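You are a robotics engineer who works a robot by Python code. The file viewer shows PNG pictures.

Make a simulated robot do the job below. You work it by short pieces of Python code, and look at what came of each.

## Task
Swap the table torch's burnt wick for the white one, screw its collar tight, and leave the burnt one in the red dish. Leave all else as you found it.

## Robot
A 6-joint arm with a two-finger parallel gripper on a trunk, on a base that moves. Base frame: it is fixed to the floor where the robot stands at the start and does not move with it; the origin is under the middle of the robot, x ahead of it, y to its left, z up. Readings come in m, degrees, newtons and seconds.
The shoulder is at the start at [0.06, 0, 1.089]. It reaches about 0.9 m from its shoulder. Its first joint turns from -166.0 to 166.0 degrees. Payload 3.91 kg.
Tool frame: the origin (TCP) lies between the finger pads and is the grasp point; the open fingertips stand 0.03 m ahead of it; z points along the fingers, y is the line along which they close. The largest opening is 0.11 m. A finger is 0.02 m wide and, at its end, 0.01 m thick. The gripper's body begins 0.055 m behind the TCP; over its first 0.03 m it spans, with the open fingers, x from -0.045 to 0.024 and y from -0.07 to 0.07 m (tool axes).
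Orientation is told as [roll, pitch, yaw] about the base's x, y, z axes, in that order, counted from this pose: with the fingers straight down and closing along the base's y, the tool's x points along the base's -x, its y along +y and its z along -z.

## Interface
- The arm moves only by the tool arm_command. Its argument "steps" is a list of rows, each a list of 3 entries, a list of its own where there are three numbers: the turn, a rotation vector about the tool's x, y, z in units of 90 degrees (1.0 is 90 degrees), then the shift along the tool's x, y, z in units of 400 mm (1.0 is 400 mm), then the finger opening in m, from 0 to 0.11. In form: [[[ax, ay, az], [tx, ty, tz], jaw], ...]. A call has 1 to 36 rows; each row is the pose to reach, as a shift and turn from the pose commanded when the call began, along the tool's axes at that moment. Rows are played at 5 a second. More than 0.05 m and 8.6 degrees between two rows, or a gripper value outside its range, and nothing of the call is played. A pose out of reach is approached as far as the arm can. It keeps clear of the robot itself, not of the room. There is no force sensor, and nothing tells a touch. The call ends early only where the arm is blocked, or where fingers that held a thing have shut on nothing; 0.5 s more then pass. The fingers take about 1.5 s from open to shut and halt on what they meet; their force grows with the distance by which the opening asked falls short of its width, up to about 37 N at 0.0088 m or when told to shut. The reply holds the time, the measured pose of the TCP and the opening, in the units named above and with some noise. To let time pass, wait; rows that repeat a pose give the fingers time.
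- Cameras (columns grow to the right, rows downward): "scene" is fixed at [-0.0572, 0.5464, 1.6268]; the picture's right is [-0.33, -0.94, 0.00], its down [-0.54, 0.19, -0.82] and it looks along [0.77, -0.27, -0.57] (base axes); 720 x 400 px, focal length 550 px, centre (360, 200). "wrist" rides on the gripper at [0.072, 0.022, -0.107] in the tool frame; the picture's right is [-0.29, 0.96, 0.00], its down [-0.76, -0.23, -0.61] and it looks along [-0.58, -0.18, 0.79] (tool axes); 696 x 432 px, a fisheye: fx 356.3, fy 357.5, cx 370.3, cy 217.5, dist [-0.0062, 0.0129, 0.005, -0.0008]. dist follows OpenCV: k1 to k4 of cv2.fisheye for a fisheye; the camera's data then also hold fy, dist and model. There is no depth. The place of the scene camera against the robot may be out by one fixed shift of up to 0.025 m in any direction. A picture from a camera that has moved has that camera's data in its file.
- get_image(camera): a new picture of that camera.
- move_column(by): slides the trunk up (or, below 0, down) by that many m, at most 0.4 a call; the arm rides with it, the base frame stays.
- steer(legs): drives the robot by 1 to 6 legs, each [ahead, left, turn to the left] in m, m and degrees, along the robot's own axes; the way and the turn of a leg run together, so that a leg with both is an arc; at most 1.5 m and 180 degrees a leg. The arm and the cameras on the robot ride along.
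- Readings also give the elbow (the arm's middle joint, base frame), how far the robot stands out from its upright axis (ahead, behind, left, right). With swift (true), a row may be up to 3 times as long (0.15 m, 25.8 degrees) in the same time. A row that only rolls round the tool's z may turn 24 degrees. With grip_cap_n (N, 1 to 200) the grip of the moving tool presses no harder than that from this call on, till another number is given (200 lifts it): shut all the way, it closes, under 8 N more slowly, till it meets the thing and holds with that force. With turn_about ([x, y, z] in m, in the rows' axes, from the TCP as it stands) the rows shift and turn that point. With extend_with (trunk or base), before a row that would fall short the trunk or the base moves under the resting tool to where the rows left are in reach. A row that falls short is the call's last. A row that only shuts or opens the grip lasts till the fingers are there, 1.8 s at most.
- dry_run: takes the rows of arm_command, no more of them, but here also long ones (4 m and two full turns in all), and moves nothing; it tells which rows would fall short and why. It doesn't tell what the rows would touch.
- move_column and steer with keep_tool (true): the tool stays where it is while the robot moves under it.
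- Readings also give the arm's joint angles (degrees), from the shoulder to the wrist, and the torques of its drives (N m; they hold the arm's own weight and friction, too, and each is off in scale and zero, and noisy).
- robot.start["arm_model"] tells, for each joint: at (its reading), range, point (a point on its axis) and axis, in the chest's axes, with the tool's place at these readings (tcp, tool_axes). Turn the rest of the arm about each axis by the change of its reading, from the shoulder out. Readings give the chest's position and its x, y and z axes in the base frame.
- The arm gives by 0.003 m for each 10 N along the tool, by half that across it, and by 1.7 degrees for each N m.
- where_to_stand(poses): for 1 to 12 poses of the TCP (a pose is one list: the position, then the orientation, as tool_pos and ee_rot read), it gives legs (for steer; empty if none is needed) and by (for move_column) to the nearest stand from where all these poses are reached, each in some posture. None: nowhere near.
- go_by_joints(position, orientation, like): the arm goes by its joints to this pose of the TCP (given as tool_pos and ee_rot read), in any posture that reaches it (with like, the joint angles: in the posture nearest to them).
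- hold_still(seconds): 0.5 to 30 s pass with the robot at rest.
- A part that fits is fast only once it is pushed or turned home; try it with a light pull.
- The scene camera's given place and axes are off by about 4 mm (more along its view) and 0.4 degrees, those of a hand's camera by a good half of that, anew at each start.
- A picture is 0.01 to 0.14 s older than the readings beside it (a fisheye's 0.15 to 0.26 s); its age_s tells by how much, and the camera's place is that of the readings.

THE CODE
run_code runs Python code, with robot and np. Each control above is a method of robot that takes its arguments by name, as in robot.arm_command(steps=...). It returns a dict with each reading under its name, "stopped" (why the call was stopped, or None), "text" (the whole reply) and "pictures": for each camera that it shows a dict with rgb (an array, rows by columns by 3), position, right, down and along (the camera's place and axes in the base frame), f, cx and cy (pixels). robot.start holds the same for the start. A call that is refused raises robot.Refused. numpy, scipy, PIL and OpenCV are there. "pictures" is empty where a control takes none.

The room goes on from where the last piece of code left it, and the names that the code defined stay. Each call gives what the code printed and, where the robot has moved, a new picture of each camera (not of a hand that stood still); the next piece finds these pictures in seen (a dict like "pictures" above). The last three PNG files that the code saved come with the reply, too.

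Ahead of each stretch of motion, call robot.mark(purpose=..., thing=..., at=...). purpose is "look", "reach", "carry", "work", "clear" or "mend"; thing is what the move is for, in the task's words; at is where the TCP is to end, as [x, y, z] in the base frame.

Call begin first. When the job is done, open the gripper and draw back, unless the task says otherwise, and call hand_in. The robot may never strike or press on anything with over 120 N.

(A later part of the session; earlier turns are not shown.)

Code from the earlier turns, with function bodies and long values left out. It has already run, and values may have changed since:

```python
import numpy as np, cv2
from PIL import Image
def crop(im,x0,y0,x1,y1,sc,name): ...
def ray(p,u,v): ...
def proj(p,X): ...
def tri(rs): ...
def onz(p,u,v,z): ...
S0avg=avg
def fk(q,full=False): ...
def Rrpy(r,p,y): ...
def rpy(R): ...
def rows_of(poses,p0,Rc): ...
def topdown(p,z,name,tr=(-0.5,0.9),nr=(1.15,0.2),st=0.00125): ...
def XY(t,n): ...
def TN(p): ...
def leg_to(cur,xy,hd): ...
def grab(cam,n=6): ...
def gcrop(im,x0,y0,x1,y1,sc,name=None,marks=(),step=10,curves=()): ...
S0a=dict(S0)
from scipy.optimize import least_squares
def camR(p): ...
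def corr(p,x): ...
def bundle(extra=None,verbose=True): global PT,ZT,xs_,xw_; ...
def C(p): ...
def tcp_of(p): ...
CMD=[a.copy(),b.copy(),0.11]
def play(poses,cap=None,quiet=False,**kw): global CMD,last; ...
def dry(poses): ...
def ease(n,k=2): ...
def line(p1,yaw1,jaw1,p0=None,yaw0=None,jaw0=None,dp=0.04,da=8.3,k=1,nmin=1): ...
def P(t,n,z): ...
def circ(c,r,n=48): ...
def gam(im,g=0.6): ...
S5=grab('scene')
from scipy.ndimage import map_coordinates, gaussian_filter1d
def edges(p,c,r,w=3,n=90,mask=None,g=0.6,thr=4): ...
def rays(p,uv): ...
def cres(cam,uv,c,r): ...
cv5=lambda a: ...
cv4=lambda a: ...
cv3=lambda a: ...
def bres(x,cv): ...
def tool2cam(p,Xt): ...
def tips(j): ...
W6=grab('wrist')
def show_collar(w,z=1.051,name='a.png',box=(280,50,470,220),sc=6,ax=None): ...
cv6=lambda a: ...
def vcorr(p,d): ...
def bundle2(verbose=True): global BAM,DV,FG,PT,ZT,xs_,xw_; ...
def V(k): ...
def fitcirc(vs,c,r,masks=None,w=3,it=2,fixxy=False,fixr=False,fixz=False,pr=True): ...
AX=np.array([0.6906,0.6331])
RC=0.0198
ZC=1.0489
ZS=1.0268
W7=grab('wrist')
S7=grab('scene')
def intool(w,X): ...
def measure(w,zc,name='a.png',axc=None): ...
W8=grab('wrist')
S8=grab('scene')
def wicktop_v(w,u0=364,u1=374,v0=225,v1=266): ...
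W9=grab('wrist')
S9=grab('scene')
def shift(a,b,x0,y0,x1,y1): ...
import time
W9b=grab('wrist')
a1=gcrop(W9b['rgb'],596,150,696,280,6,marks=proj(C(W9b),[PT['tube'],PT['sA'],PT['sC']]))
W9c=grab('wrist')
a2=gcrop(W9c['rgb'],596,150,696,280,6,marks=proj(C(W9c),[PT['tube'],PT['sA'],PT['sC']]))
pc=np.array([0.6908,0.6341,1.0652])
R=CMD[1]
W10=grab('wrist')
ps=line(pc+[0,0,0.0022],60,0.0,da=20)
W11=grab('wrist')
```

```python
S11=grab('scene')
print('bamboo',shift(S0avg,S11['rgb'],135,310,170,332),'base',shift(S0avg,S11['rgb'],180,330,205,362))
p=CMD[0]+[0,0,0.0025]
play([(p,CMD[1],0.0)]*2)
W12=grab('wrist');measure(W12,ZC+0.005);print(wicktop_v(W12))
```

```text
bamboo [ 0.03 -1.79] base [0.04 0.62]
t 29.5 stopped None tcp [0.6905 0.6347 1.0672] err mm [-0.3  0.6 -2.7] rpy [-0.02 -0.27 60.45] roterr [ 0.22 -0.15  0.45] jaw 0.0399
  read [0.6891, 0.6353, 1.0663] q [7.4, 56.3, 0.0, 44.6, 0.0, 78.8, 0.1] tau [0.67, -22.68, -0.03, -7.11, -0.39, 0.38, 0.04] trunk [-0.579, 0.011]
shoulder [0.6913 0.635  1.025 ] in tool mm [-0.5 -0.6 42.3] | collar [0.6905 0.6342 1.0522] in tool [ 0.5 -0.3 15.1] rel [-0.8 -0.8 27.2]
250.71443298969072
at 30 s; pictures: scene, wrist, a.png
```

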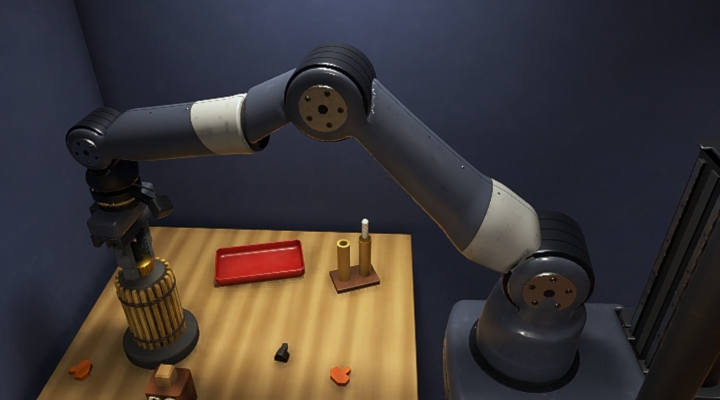

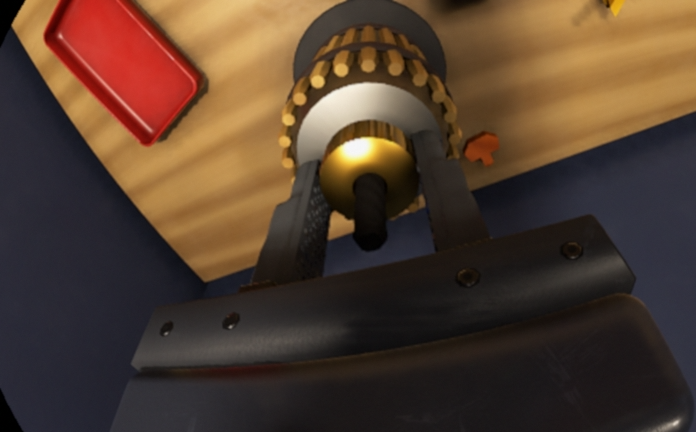

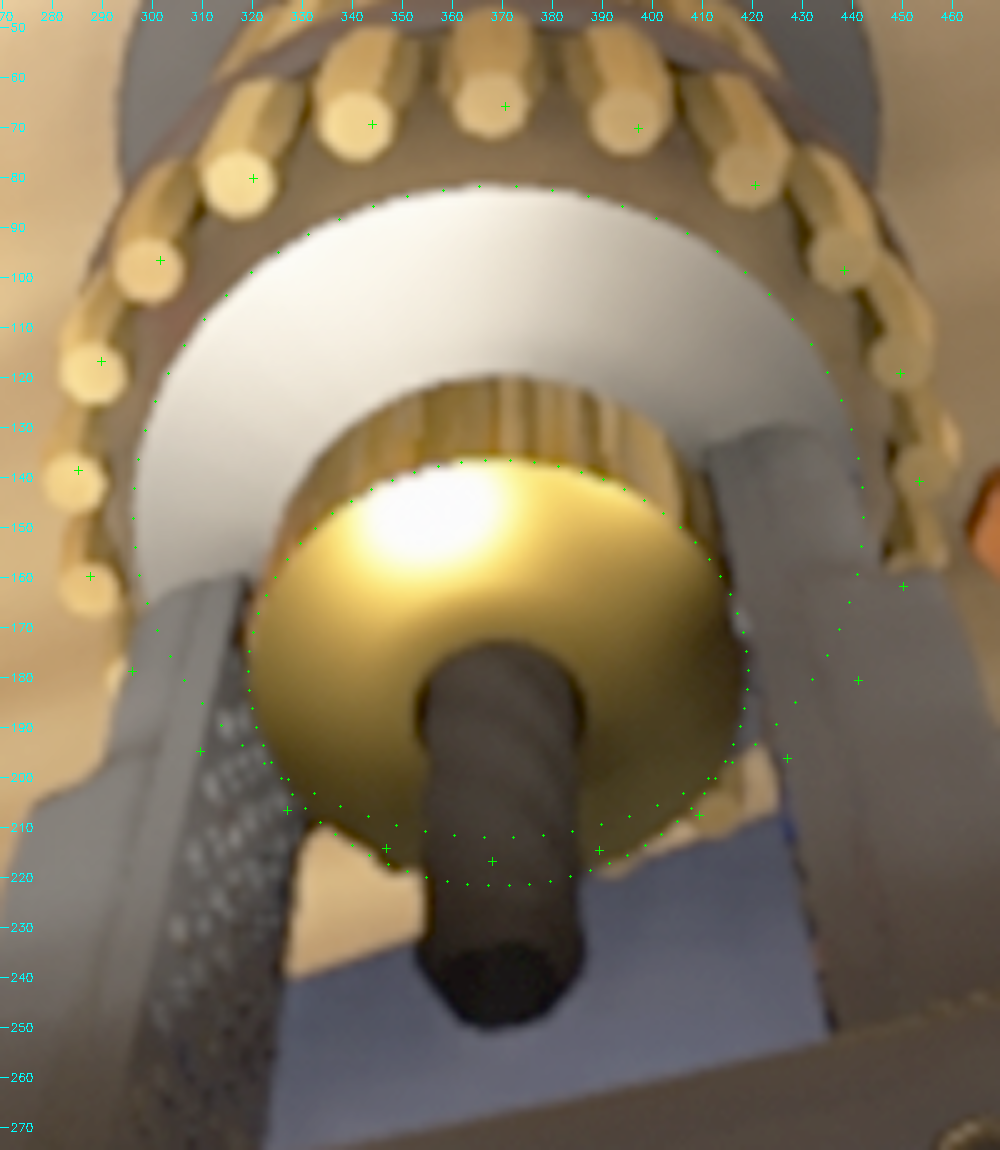

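```python
p1=CMD[0].copy();p0_=p1-[0,0,0.0015]
ps=line(p1,225,0.0,p0=p0_,da=20);ps.append(ps[-1]);play(ps);YAW=225
W13=grab('wrist');measure(W13,ZC+0.0045);print(wicktop_v(W13))
S13=grab('scene')
print('bamboo',shift(S0avg,S13['rgb'],135,310,170,332),'base',shift(S0avg,S13['rgb'],180,330,205,362),shift(S0avg,S13['rgb'],180,305,205,335))
Image.fromarray(np.hstack([gcrop(x['rgb'],105,230,210,375,6) for x in (S0a,S13)])).save('b.png')
```

```text
t 32.2 stopped None tcp [0.6899 0.6326 1.0684] err mm [-0.9 -1.5 -1.5] rpy [   0.08   -0.41 -134.63] roterr [-0.34  0.23  0.37] jaw 0.0399
  read [0.6894, 0.6342, 1.068] q [7.5, 56.5, 0.0, 44.1, 0.1, 79.7, -165.0] tau [0.47, -21.8, 0.05, -8.69, -0.32, -0.41, 0.17] trunk [-0.579, 0.011]
shoulder [0.6892 0.6324 1.0272] in tool mm [-0.3 -0.4 41.1] | collar [0.6894 0.6328 1.0528] in tool [-0.1 -0.5 15.6] rel [ 0.2  0.4 25.6]
248.0546218487395
bamboo [ 2.16 -0.94] base [0.84 0.11] [ 0.84 -0.05]
at 32 s; pictures: scene, wrist, a.png, b.png
```

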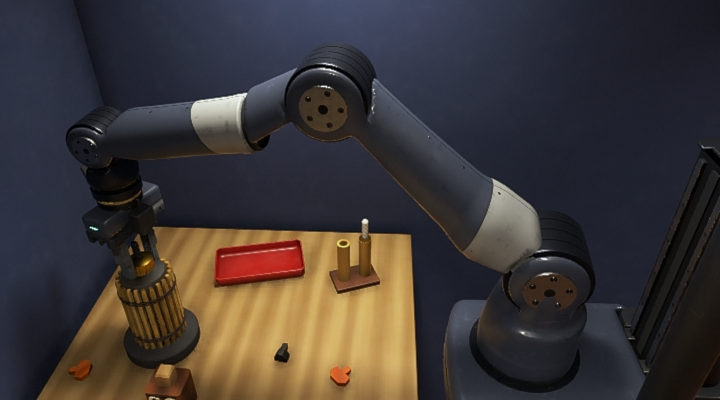

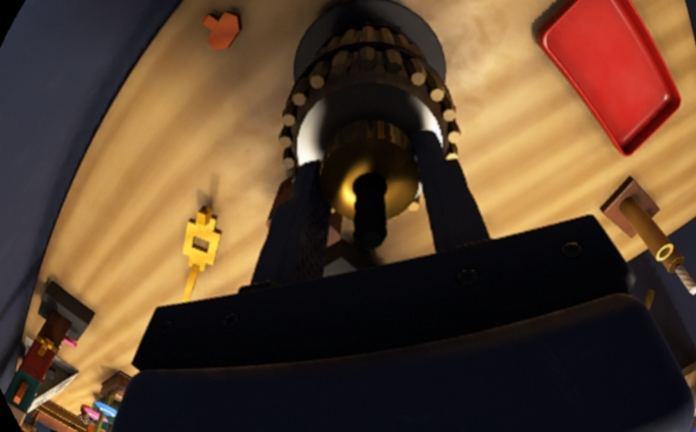

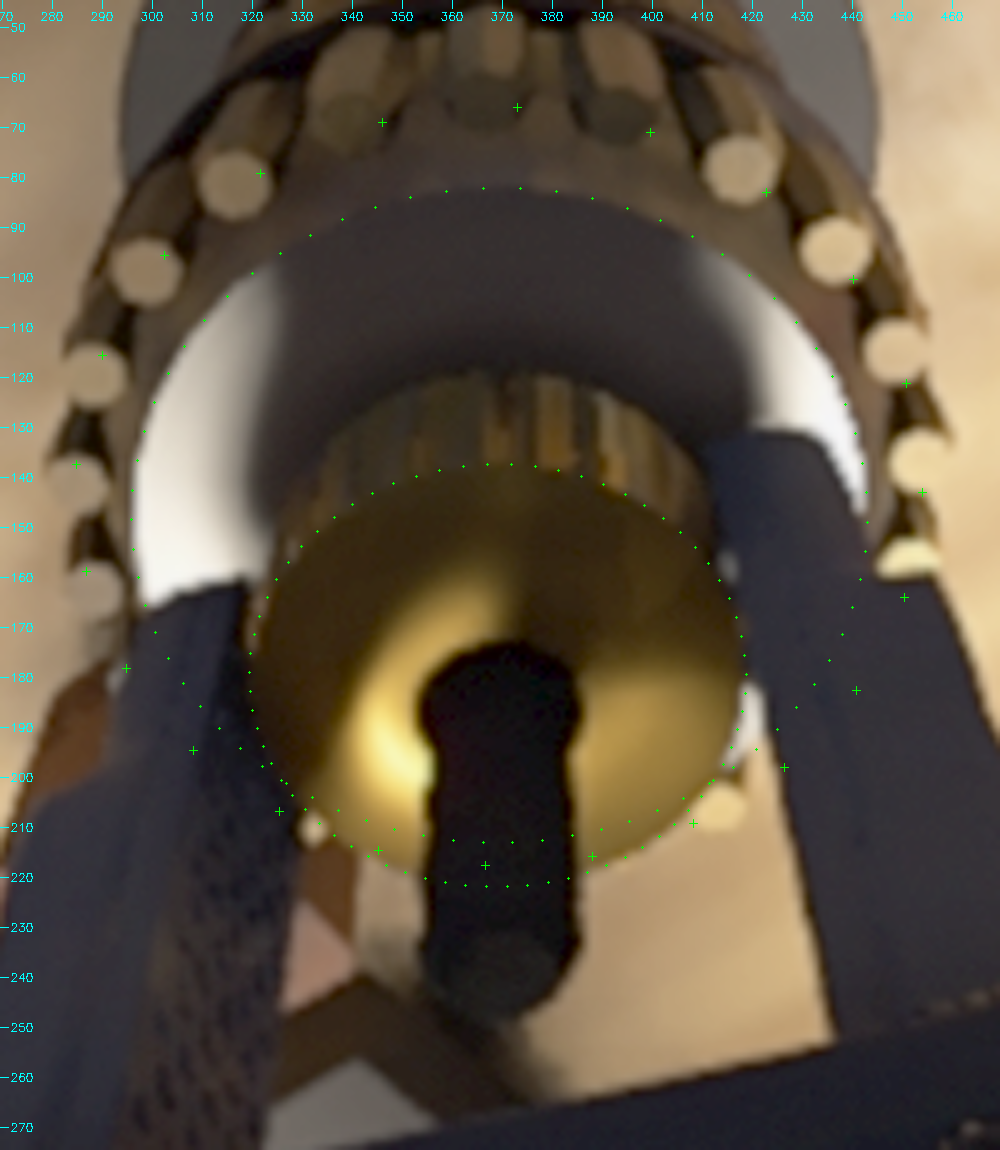

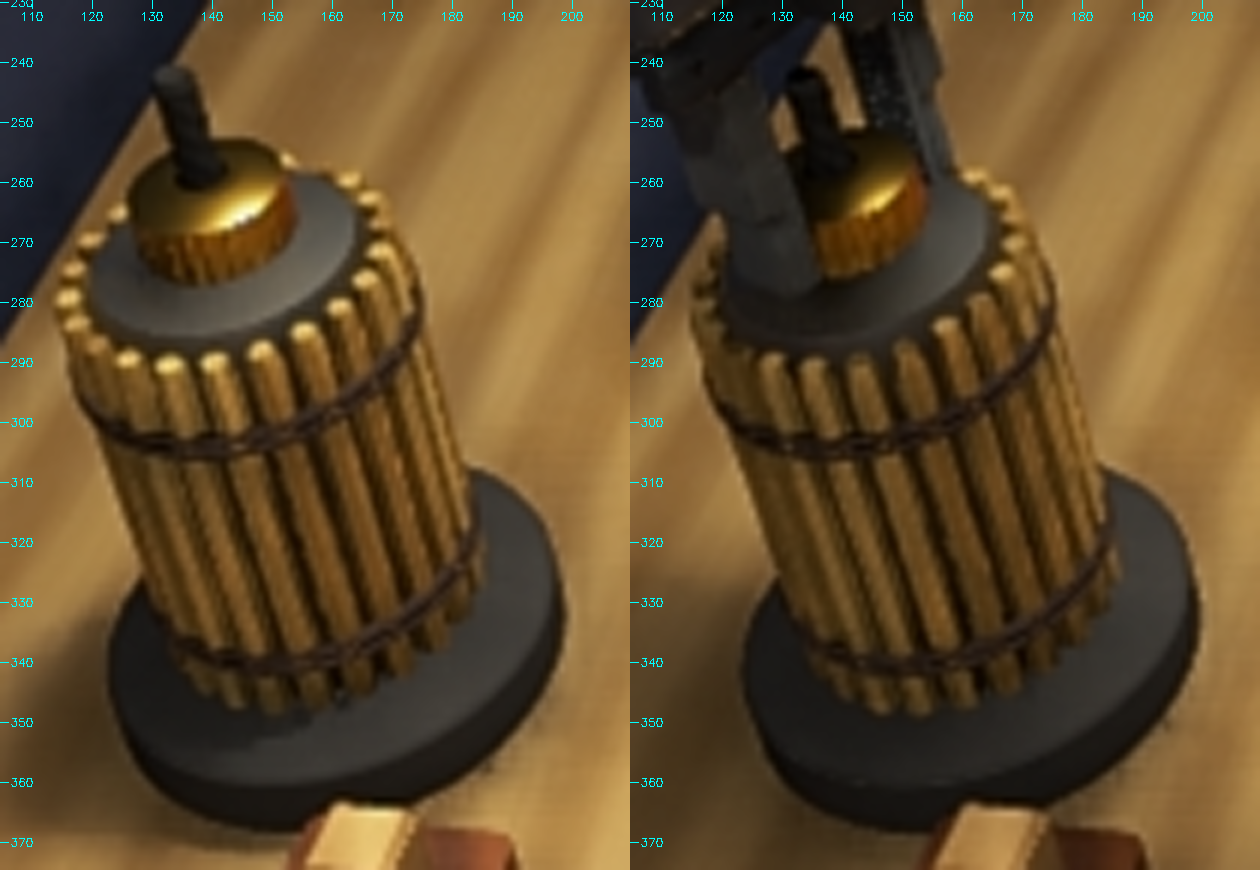

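```python
robot.mark(purpose="work",thing="collar",at=[0.6903,0.6328,1.071])
pc=np.array([0.6908,0.6338,1.0677])
R=CMD[1]
ps=[(pc,R,0.052),(pc,R,0.052)]+line(pc,-100,0.052,p0=pc,jaw0=0.052,da=23.5)+[(pc,Rrpy(0,0,-100),0.052),(pc,Rrpy(0,0,-100),0.0)]
play(ps);YAW=-100
W14=grab('wrist');measure(W14,ZC+0.0044,'b.png')
ps=line(pc+[0,0,0.0007],20,0.0,da=20);e=ps[-1];ps+=[(e[0]+[0,0,0.0028],e[1],0.0)]*3;play(ps);YAW=20
W15=grab('wrist');measure(W15,ZC+0.006);print(wicktop_v(W15))
```

```text
t 36.7 stopped None tcp [0.6914 0.6338 1.0682] err mm [ 0.6 -0.   0.5] rpy [   0.19   -0.12 -100.  ] roterr [-0.15 -0.17  0.  ] jaw 0.0396
  read [0.6887, 0.6352, 1.0687] q [7.4, 56.5, 0.0, 44.1, -0.1, 79.5, 160.6] tau [-0.93, -19.05, 0.0, -5.92, 0.08, -0.06, 0.26] trunk [-0.579, 0.011]
shoulder [0.6901 0.6314 1.0242] in tool mm [-2.5 -0.9 44. ] | collar [0.6906 0.6316 1.0513] in tool [-2.2 -0.4 16.9] rel [ 0.5  0.2 27.1]
t 39.0 stopped None tcp [0.6892 0.6326 1.0685] err mm [-1.6 -1.2 -2.7] rpy [ 0.1   0.03 20.24] roterr [0.08 0.06 0.24] jaw 0.0392
  read [0.6875, 0.6347, 1.0688] q [7.5, 56.2, 0.0, 44.5, 0.1, 79.4, 40.2] tau [0.15, -20.99, -0.04, -8.14, -0.27, -0.45, 0.1] trunk [-0.579, 0.011]
shoulder [0.6913 0.6329 1.0248] in tool mm [-2.1 -0.6 43.7] | collar [0.6912 0.633  1.0517] in tool [-2.  -0.3 16.8] rel [-0.2  0.2 26.9]
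249.58980662078008
at 39 s; pictures: scene, wrist, b.png, a.png
```

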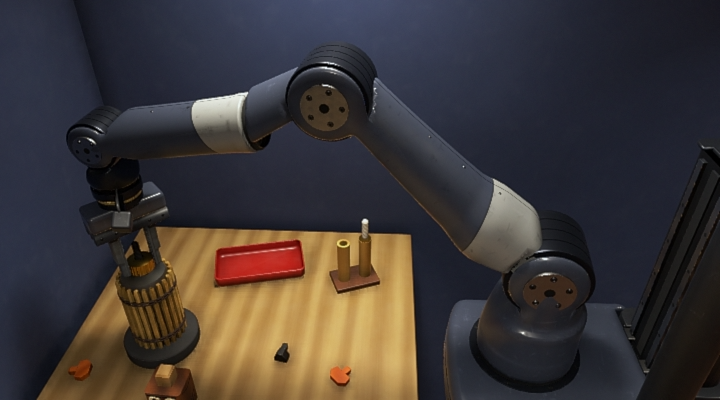

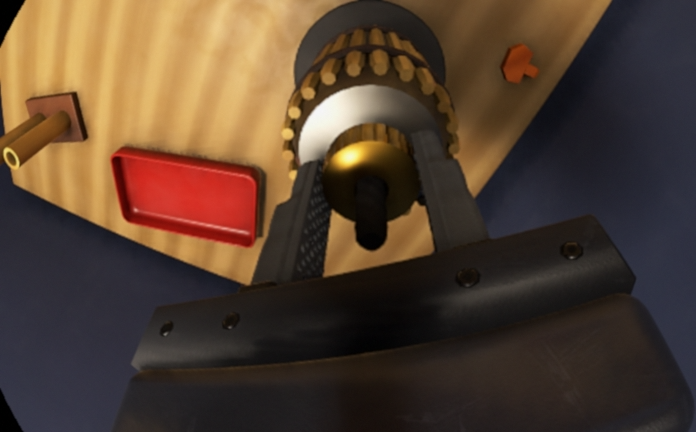

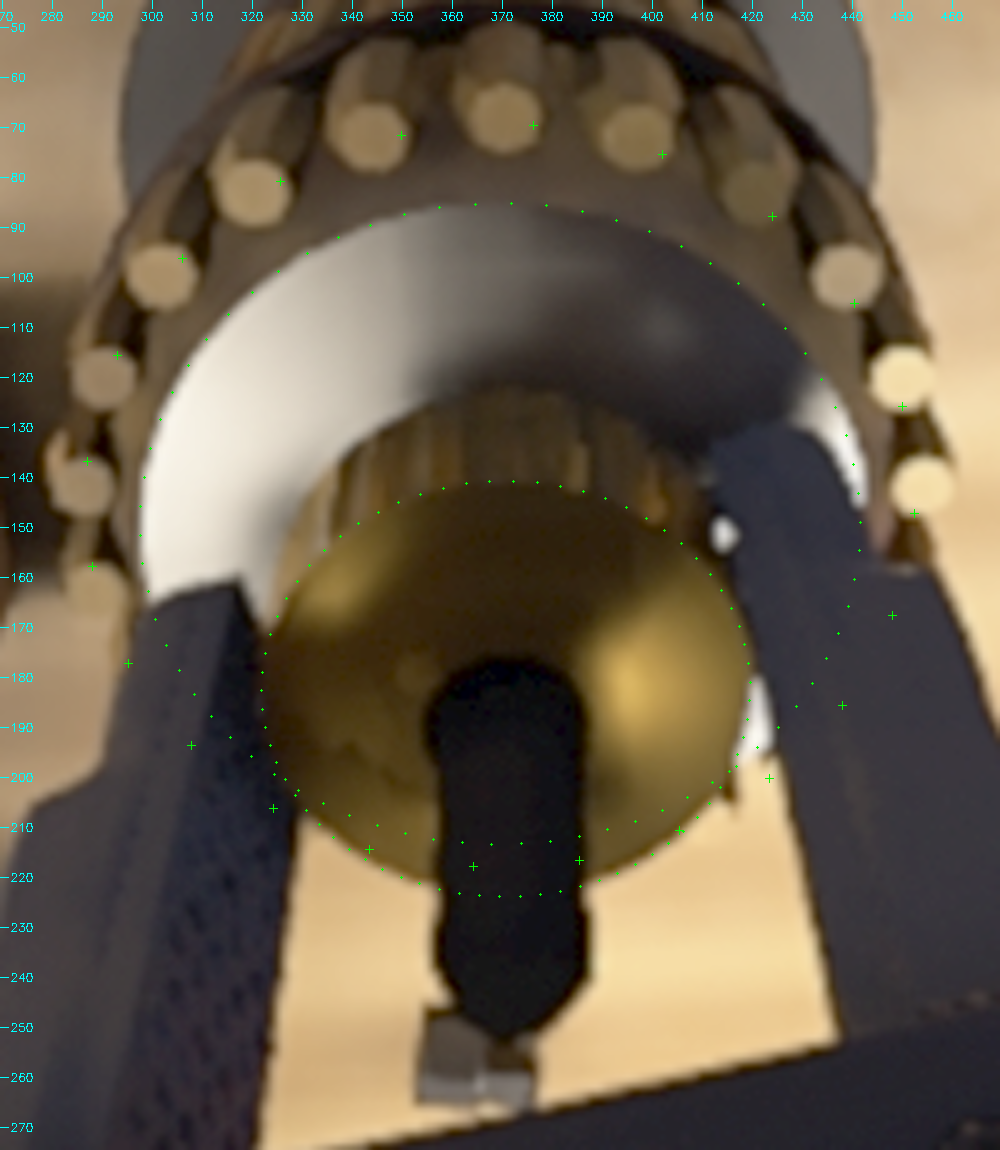

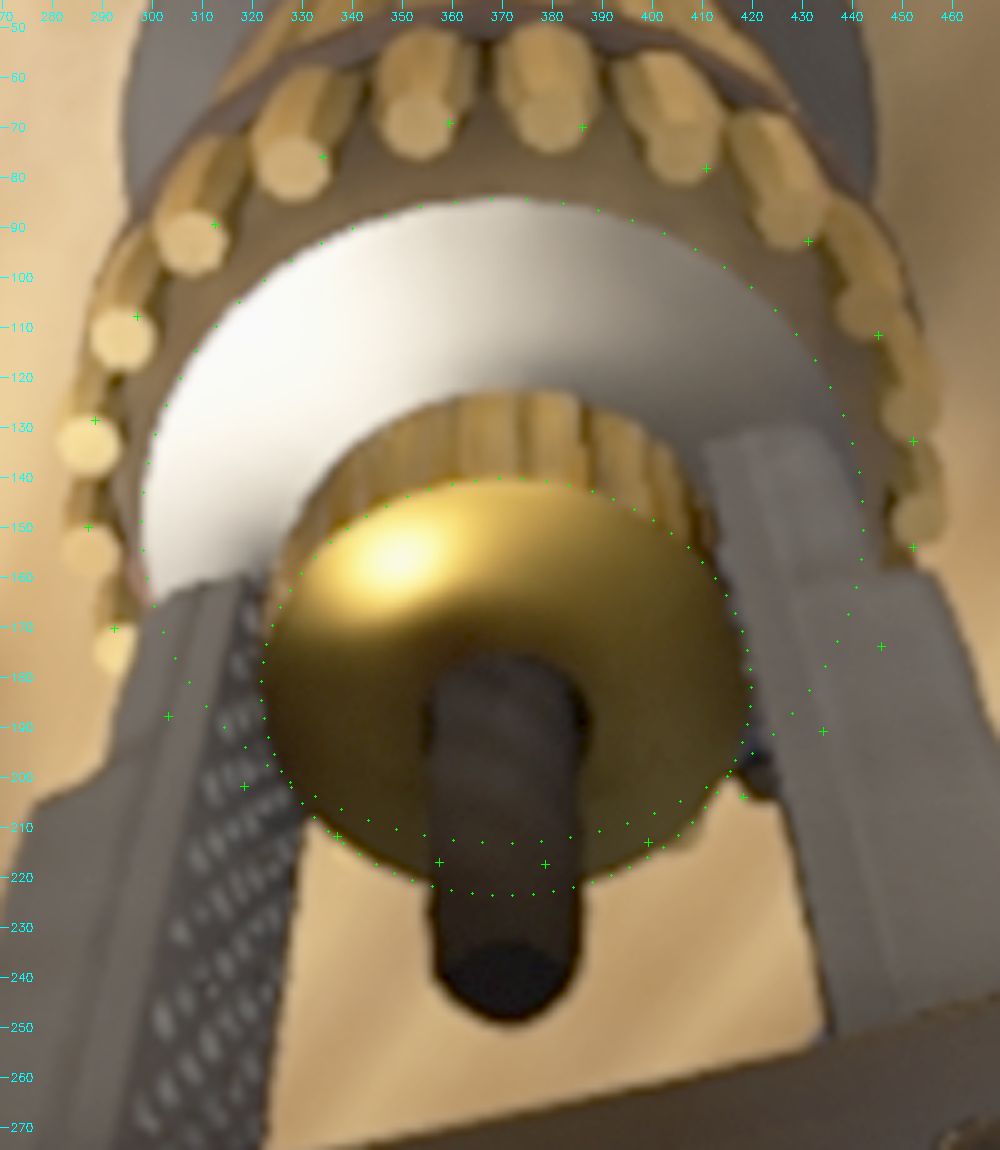

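```python
def screw(piv,off,y0,y1,z0,z1,jaw=0.0,da=20):
    ps=line([*piv,z1],y1,jaw,p0=[*piv,z0],yaw0=y0,jaw0=jaw,da=da)
    return [(p-R@np.r_[off,0],R,j) for p,R,j in ps]
off=np.array([-0.0020,-0.0002]);piv=(CMD[0]+CMD[1]@np.r_[off,0])[:2]-[0.0002,0.0003]
ps=screw(piv,off,20,225,1.0686,1.0702);e=ps[-1];ps+=[(e[0]+[0,0,0.002],e[1],0.0)]+[(e[0]+[0,0,0.004],e[1],0.0)]*3
play(ps);YAW=225
W16=grab('wrist');measure(W16,ZC+0.0065);print(wicktop_v(W16))
```

```text
Traceback (most recent call last):
  File "code33", line 7, in <module>
    play(ps);YAW=225
    ~~~~^^^^
  File "code13", line 10, in play
    r=robot.arm_command(steps=rows,**kw);last=r
Refused: row 1 steps farther than a row can; nothing moved
at 39 s; pictures: scene, wrist
```

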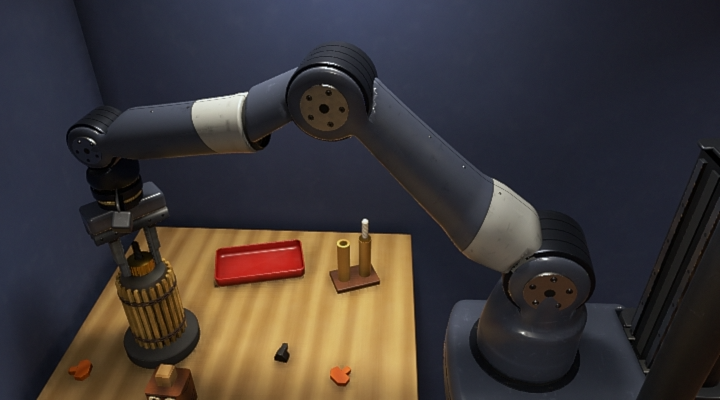

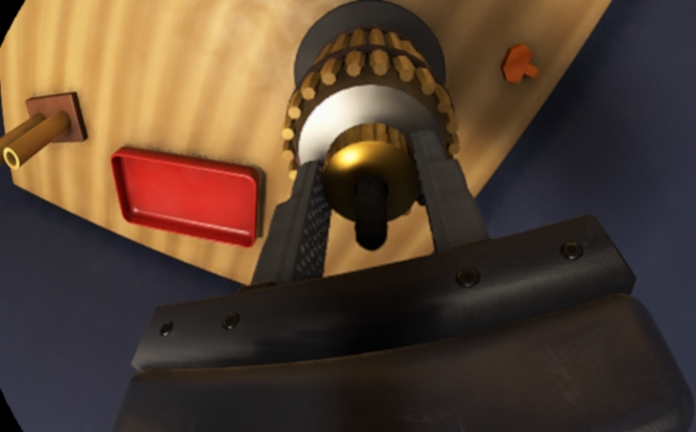

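```python
R=Rrpy(0,0,24)
ps=[(np.r_[piv,1.0686]-R@np.r_[off,0],R,0.0)]+screw(piv,off,24,225,1.0686,1.0702);e=ps[-1];ps+=[(e[0]+[0,0,0.002],e[1],0.0)]+[(e[0]+[0,0,0.004],e[1],0.0)]*3
play(ps);YAW=225
W16=grab('wrist');measure(W16,ZC+0.0065);print(wicktop_v(W16))
S16=grab('scene')
Image.fromarray(np.hstack([gcrop(x['rgb'],105,230,210,375,6) for x in (S0a,S16)])).save('b.png')
```

```text
t 42.5 stopped None tcp [0.6916 0.634  1.071 ] err mm [-2.5 -1.2 -3.2] rpy [   0.06   -0.51 -134.66] roterr [-0.4   0.32  0.34] jaw 0.0392
  read [0.6921, 0.635, 1.0702] q [7.6, 56.8, 0.0, 43.0, 0.1, 80.6, -165.1] tau [0.38, -23.52, -0.22, -8.35, -0.36, -0.59, 0.04] trunk [-0.579, 0.011]
shoulder [0.6897 0.6327 1.028 ] in tool mm [-1.9 -0.4 43. ] | collar [0.6895 0.6327 1.0543] in tool [-2.3 -0.5 16.8] rel [-0.2 -0.  26.3]
230.47594501718214
at 43 s; pictures: scene, wrist, a.png, b.png
```

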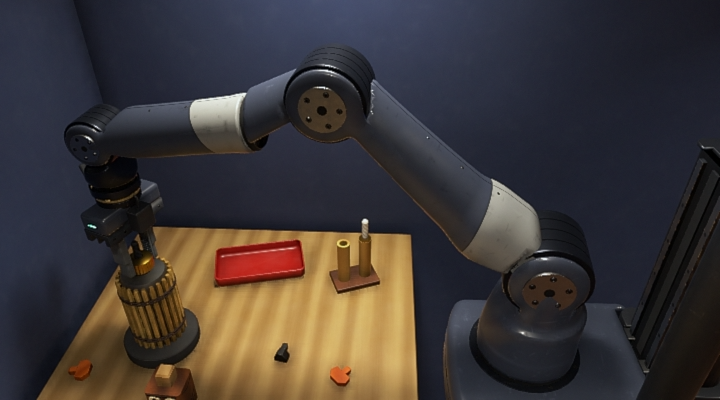

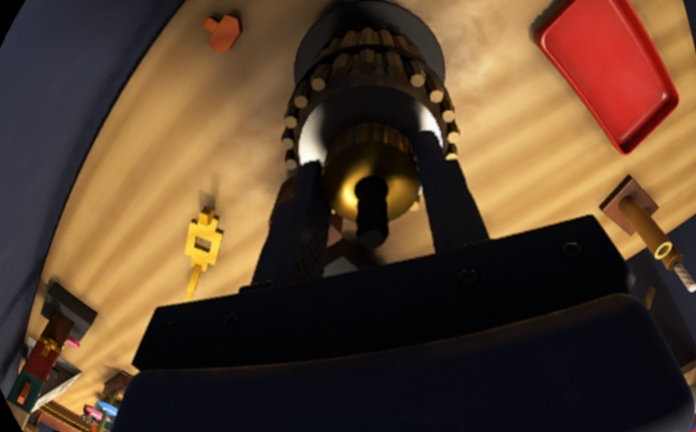

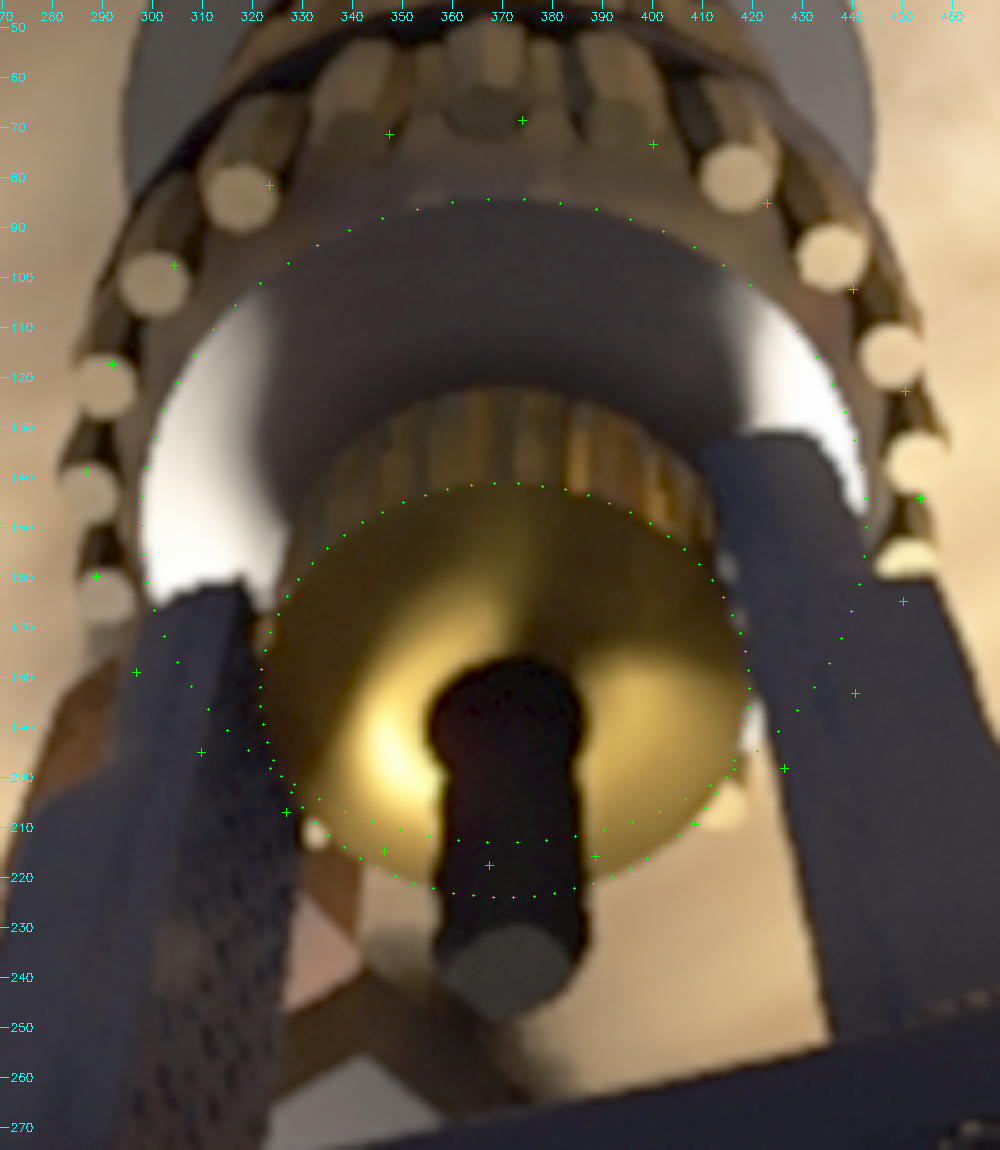

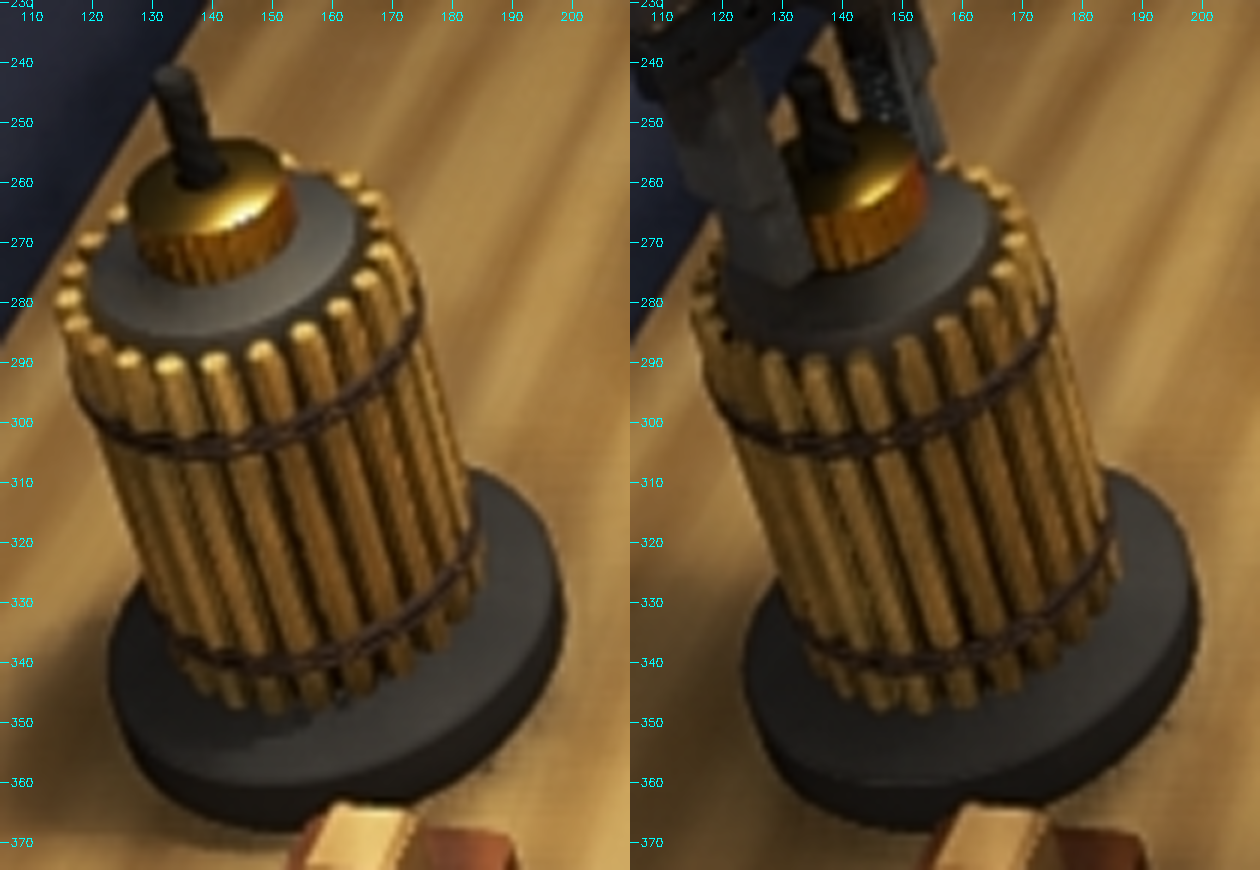

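```python
def coax(w,zc,isS=False,xy=None):
    a=np.r_[AX,0] if isS else tcp_of(w)[0]
    if isS:
        s_,Es=fitcirc([w],[*AX,ZS],0.034,masks=[lambda cs,u:cs>-0.1],w=2,it=3,fixr=True,fixz=True,pr=False)
        c_,Ec=fitcirc([w],[*s_[:2],zc],RC,w=2,it=3,fixr=True,fixxy=True,pr=False,masks=[lambda cs,u:u[0]>140])
    else:
        s_,Es=fitcirc([w],[*AX,ZS],0.034,masks=[lambda cs,u:cs>0.15],w=7,it=4,fixr=True,pr=False)
        c_,Ec=fitcirc([w],[*s_[:2],zc],RC,w=5,it=4,fixr=True,pr=False,masks=[lambda cs,u:not(cs<0 and 350<u[0]<392)])
    cam=C(w)
    f=lambda x:np.r_[cres(cam,Es[0],x[:3],0.034),cres(cam,Ec[0],np.r_[x[:2],x[2]+x[3]],RC),(x[2]-ZS)/(0.0001 if isS else 0.0005)]
    x=least_squares(f,[*s_[:3],0.024],loss='cauchy',f_scale=0.5,x_scale=0.01).x
    return x
for n,w,dz in (('6',W6,0),('7',W7,0),('8',W8,0),('9',W9,2),('10',W10,2),('11',W11,3),('12',W12,3),('13',W13,4),('14',W14,4),('15',W15,4),('16',W16,5)):
    x=coax(w,ZC+dz/1000);print('W'+n,x[:3],round(x[3]*1000,2), 'tcp z',tcp_of(w)[0][2].round(4))
for n,w,dz in (('0',S0a,0),('9',S9,2),('11',S11,3),('13',S13,4),('16',S16,5)):
    x=coax(w,ZC+dz/1000,True);print('S'+n,x[:3],round(x[3]*1000,2))
Image.fromarray(np.hstack([gcrop(gam(x['rgb']),124,236,162,290,10) for x in (S0a,S9,S13,S16)])).save('b.png')
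Image.fromarray(np.hstack([gcrop(gam(x['rgb'],.45),345,75,395,265,4) for x in (W7,W10,W14,W9,W13,W16)])).save('a.png')
```

```text
W6 [0.6895 0.633  1.0261] 21.7 tcp z 1.0627
W7 [0.6905 0.633  1.0269] 21.7 tcp z 1.0642
W8 [0.6908 0.6328 1.0269] 21.54 tcp z 1.0639
W9 [0.6893 0.6333 1.0269] 23.46 tcp z 1.0658
W10 [0.6911 0.6326 1.0267] 23.1 tcp z 1.0657
W11 [0.6907 0.6346 1.0274] 23.92 tcp z 1.0673
W12 [0.6909 0.6346 1.027 ] 24.23 tcp z 1.0672
W13 [0.6893 0.6326 1.0277] 24.81 tcp z 1.0684
W14 [0.6907 0.6318 1.0266] 24.97 tcp z 1.0682
W15 [0.6912 0.633  1.0255] 26.27 tcp z 1.0685
W16 [0.6897 0.6327 1.0277] 26.67 tcp z 1.071
S0 [0.6905 0.6327 1.0268] 22.03
S9 [0.6911 0.6323 1.0268] 23.31
S11 [0.6893 0.6322 1.0268] 24.68
S13 [0.6908 0.6316 1.0268] 25.4
S16 [0.6923 0.6312 1.0268] 27.04
at 43 s; pictures: b.png, a.png
```

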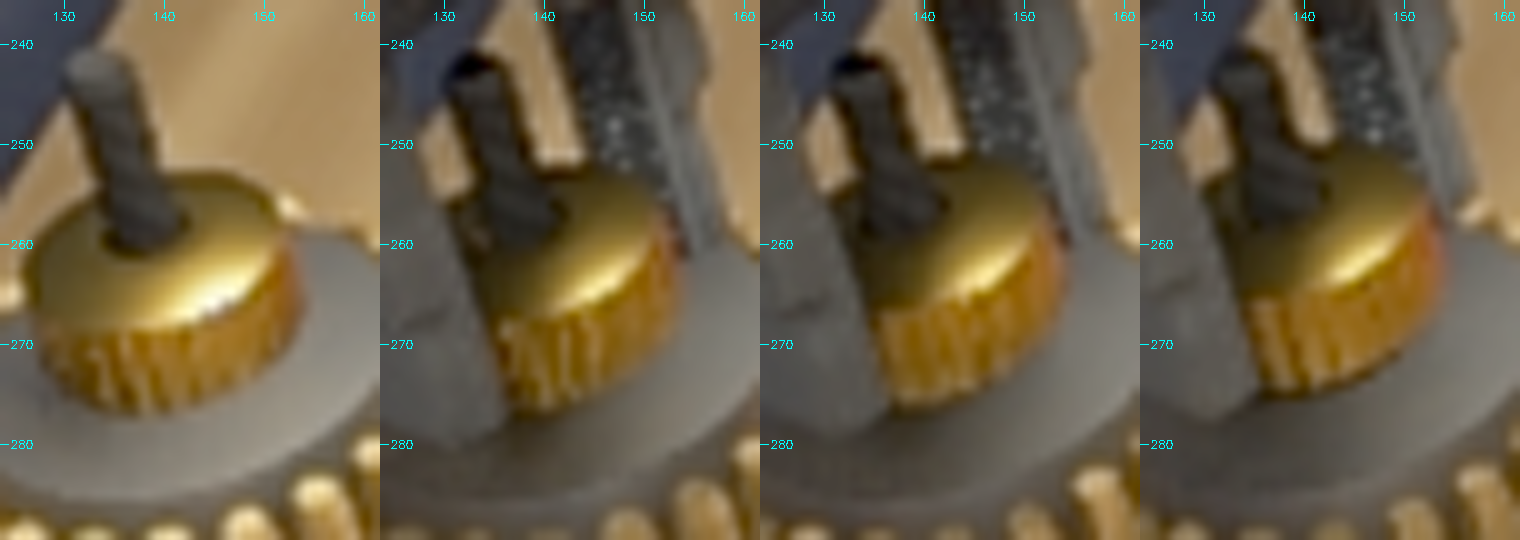

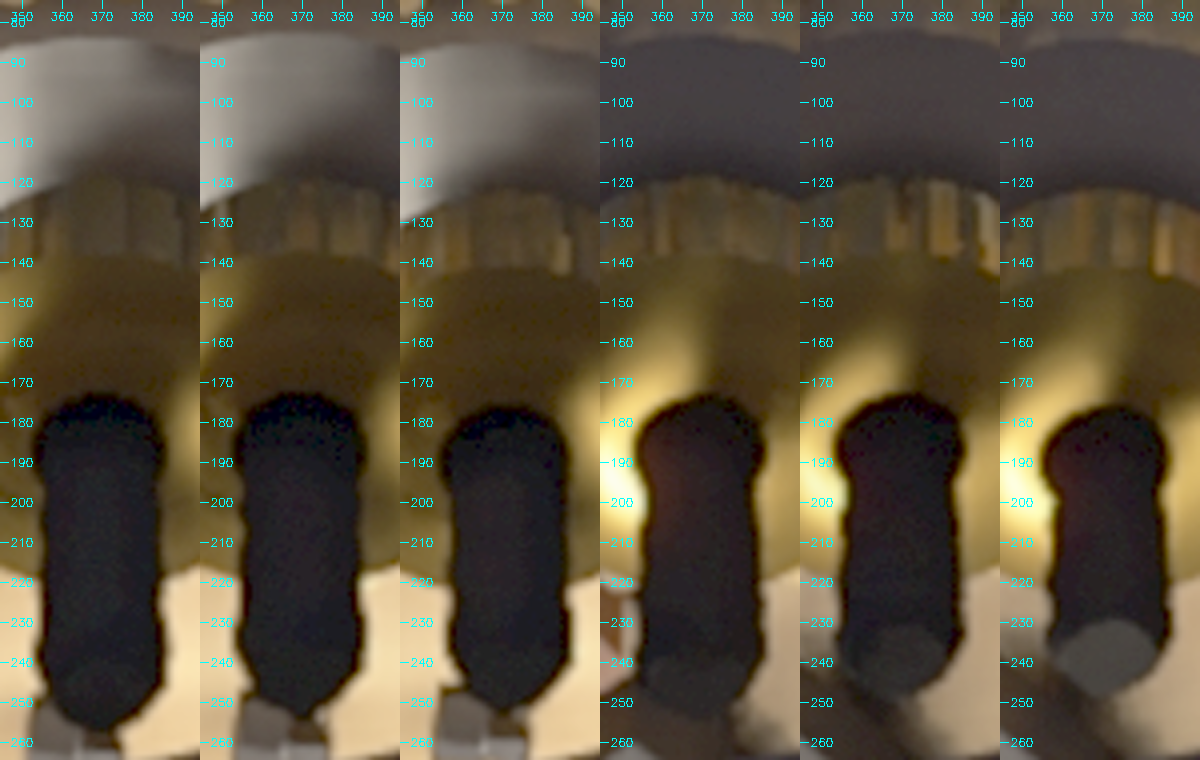

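```python
robot.mark(purpose="work",thing="collar",at=[0.6908,0.6325,1.071])
pc=np.array([0.6910,0.6328,1.0683])
R=CMD[1];pa=CMD[0]-[0.0015,0.0008,0.0035]
ps=[(pa,R,0.052),(pc,R,0.052)]+line(pc,-100,0.052,p0=pc,jaw0=0.052,da=23.5)+[(pc,Rrpy(0,0,-100),0.052)]
play(ps);YAW=-100
W17=grab('wrist');s_,c_=measure(W17,ZC+0.005,'b.png')
x=coax(W17,ZC+0.005);a,R=tcp_of(W17);cc=np.r_[x[:2],x[2]+x[3]];o=intool(W17,cc);print(x,o*1000)
```

```text
t 46.3 stopped None tcp [0.6911 0.631  1.0681] err mm [ 0.1 -1.8 -0.2] rpy [   0.04   -0.22 -100.1 ] roterr [-0.23 -0.   -0.1 ] jaw 0.0523
  read [0.6908, 0.6326, 1.0686] q [7.6, 56.3, 0.0, 44.3, -0.1, 79.4, 160.4] tau [-0.47, -19.5, -0.3, -6.65, -0.11, 0.01, 0.08] trunk [-0.579, 0.011]
shoulder [0.6892 0.6303 1.0257] in tool mm [-0.9 -1.8 42.4] | collar [0.6894 0.6305 1.0535] in tool [-0.7 -1.6 14.5] rel [ 0.2  0.2 27.9]
[0.6894 0.6305 1.0267 0.0268] [-0.7387 -1.6502 14.5494]
at 46 s; pictures: scene, wrist, b.png
```

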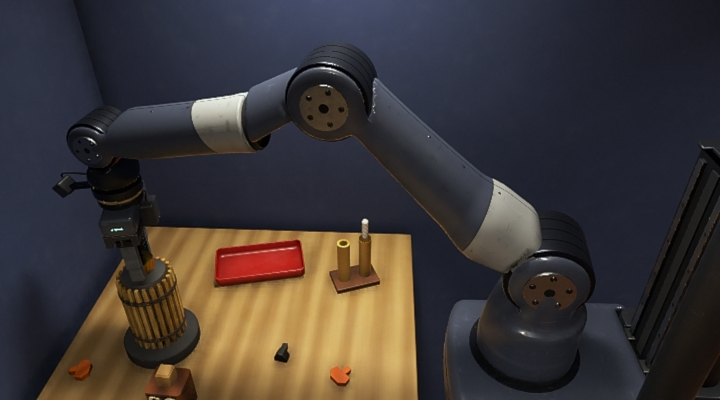

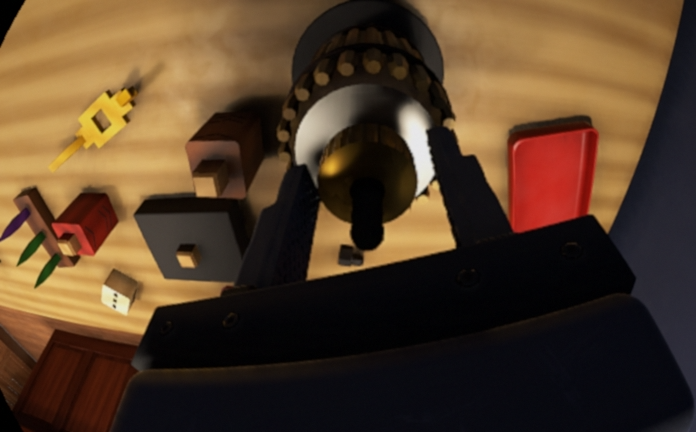

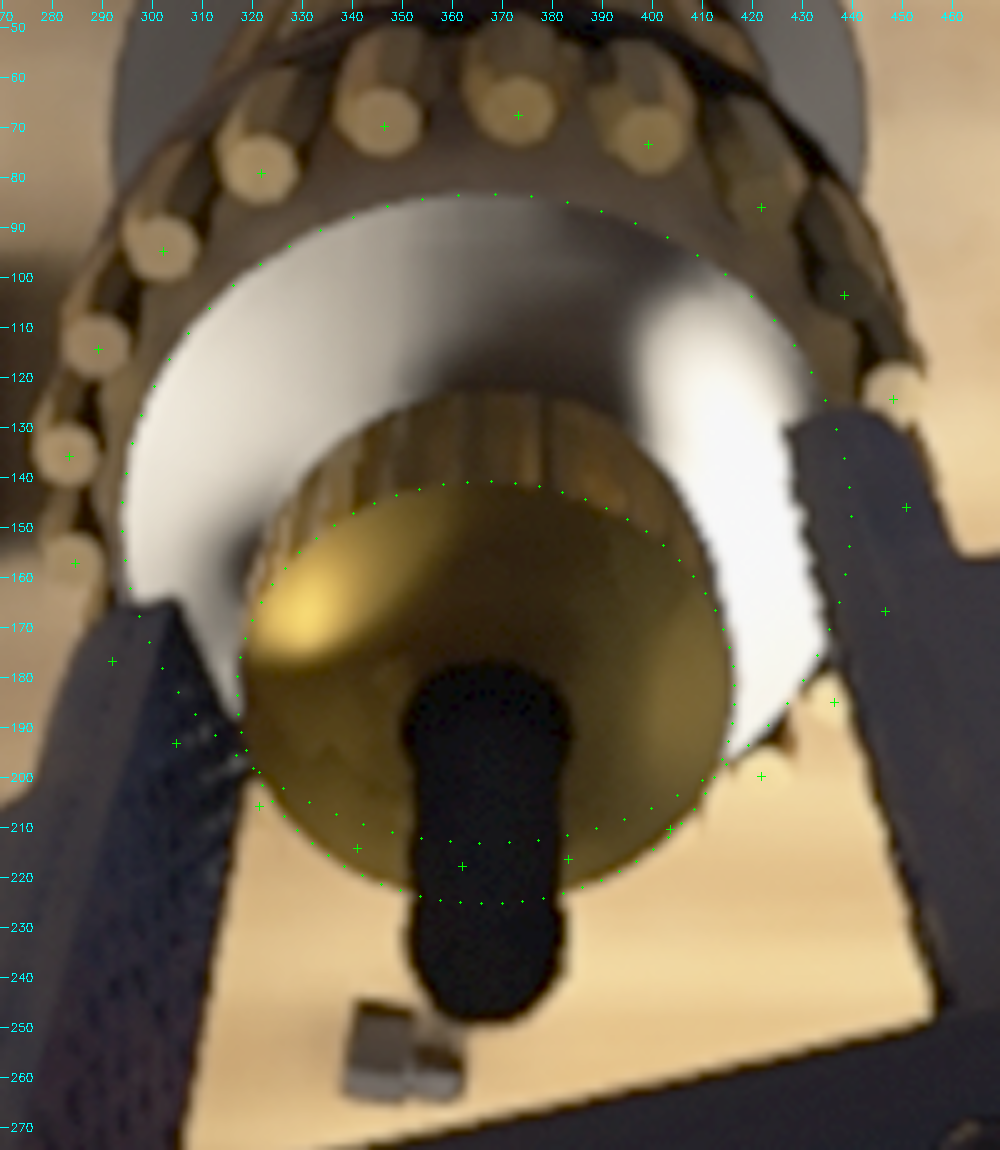

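```python
R=CMD[1];pc=CMD[0]+R@np.array([-0.0007,-0.0011,0])+[0,0,0.0003]
ps=[(pc,R,0.047),(pc,R,0.047),(pc,R,0.0)]+screw(pc[:2],[0,0],-100,60,pc[2],pc[2]+0.0008)
e=ps[-1];ps+=[(e[0]+[0,0,0.002],e[1],0.0)]+[(e[0]+[0,0,0.0035],e[1],0.0)]*3
play(ps);YAW=60
W18=grab('wrist');measure(W18,ZC+0.0075);print(coax(W18,ZC+0.0075))
```

```text
t 49.7 stopped None tcp [0.6887 0.6328 1.0718] err mm [-1.1  0.5 -1.1] rpy [-0.21  0.24 60.25] roterr [-0.31 -0.07  0.25] jaw 0.0401
  read [0.689, 0.6327, 1.0727] q [7.4, 56.0, 0.0, 44.2, -0.2, 79.9, 0.3] tau [-0.17, -20.98, -0.08, -6.68, 0.0, 0.33, 0.2] trunk [-0.579, 0.011]
shoulder [0.6903 0.6336 1.0244] in tool mm [-1.7 -0.8 47.4] | collar [0.6889 0.6324 1.0572] in tool [ 0.2 -0.3 14.6] rel [-1.4 -1.2 32.8]
[0.6891 0.6326 1.0304 0.0263]
at 50 s; pictures: scene, wrist, a.png
```

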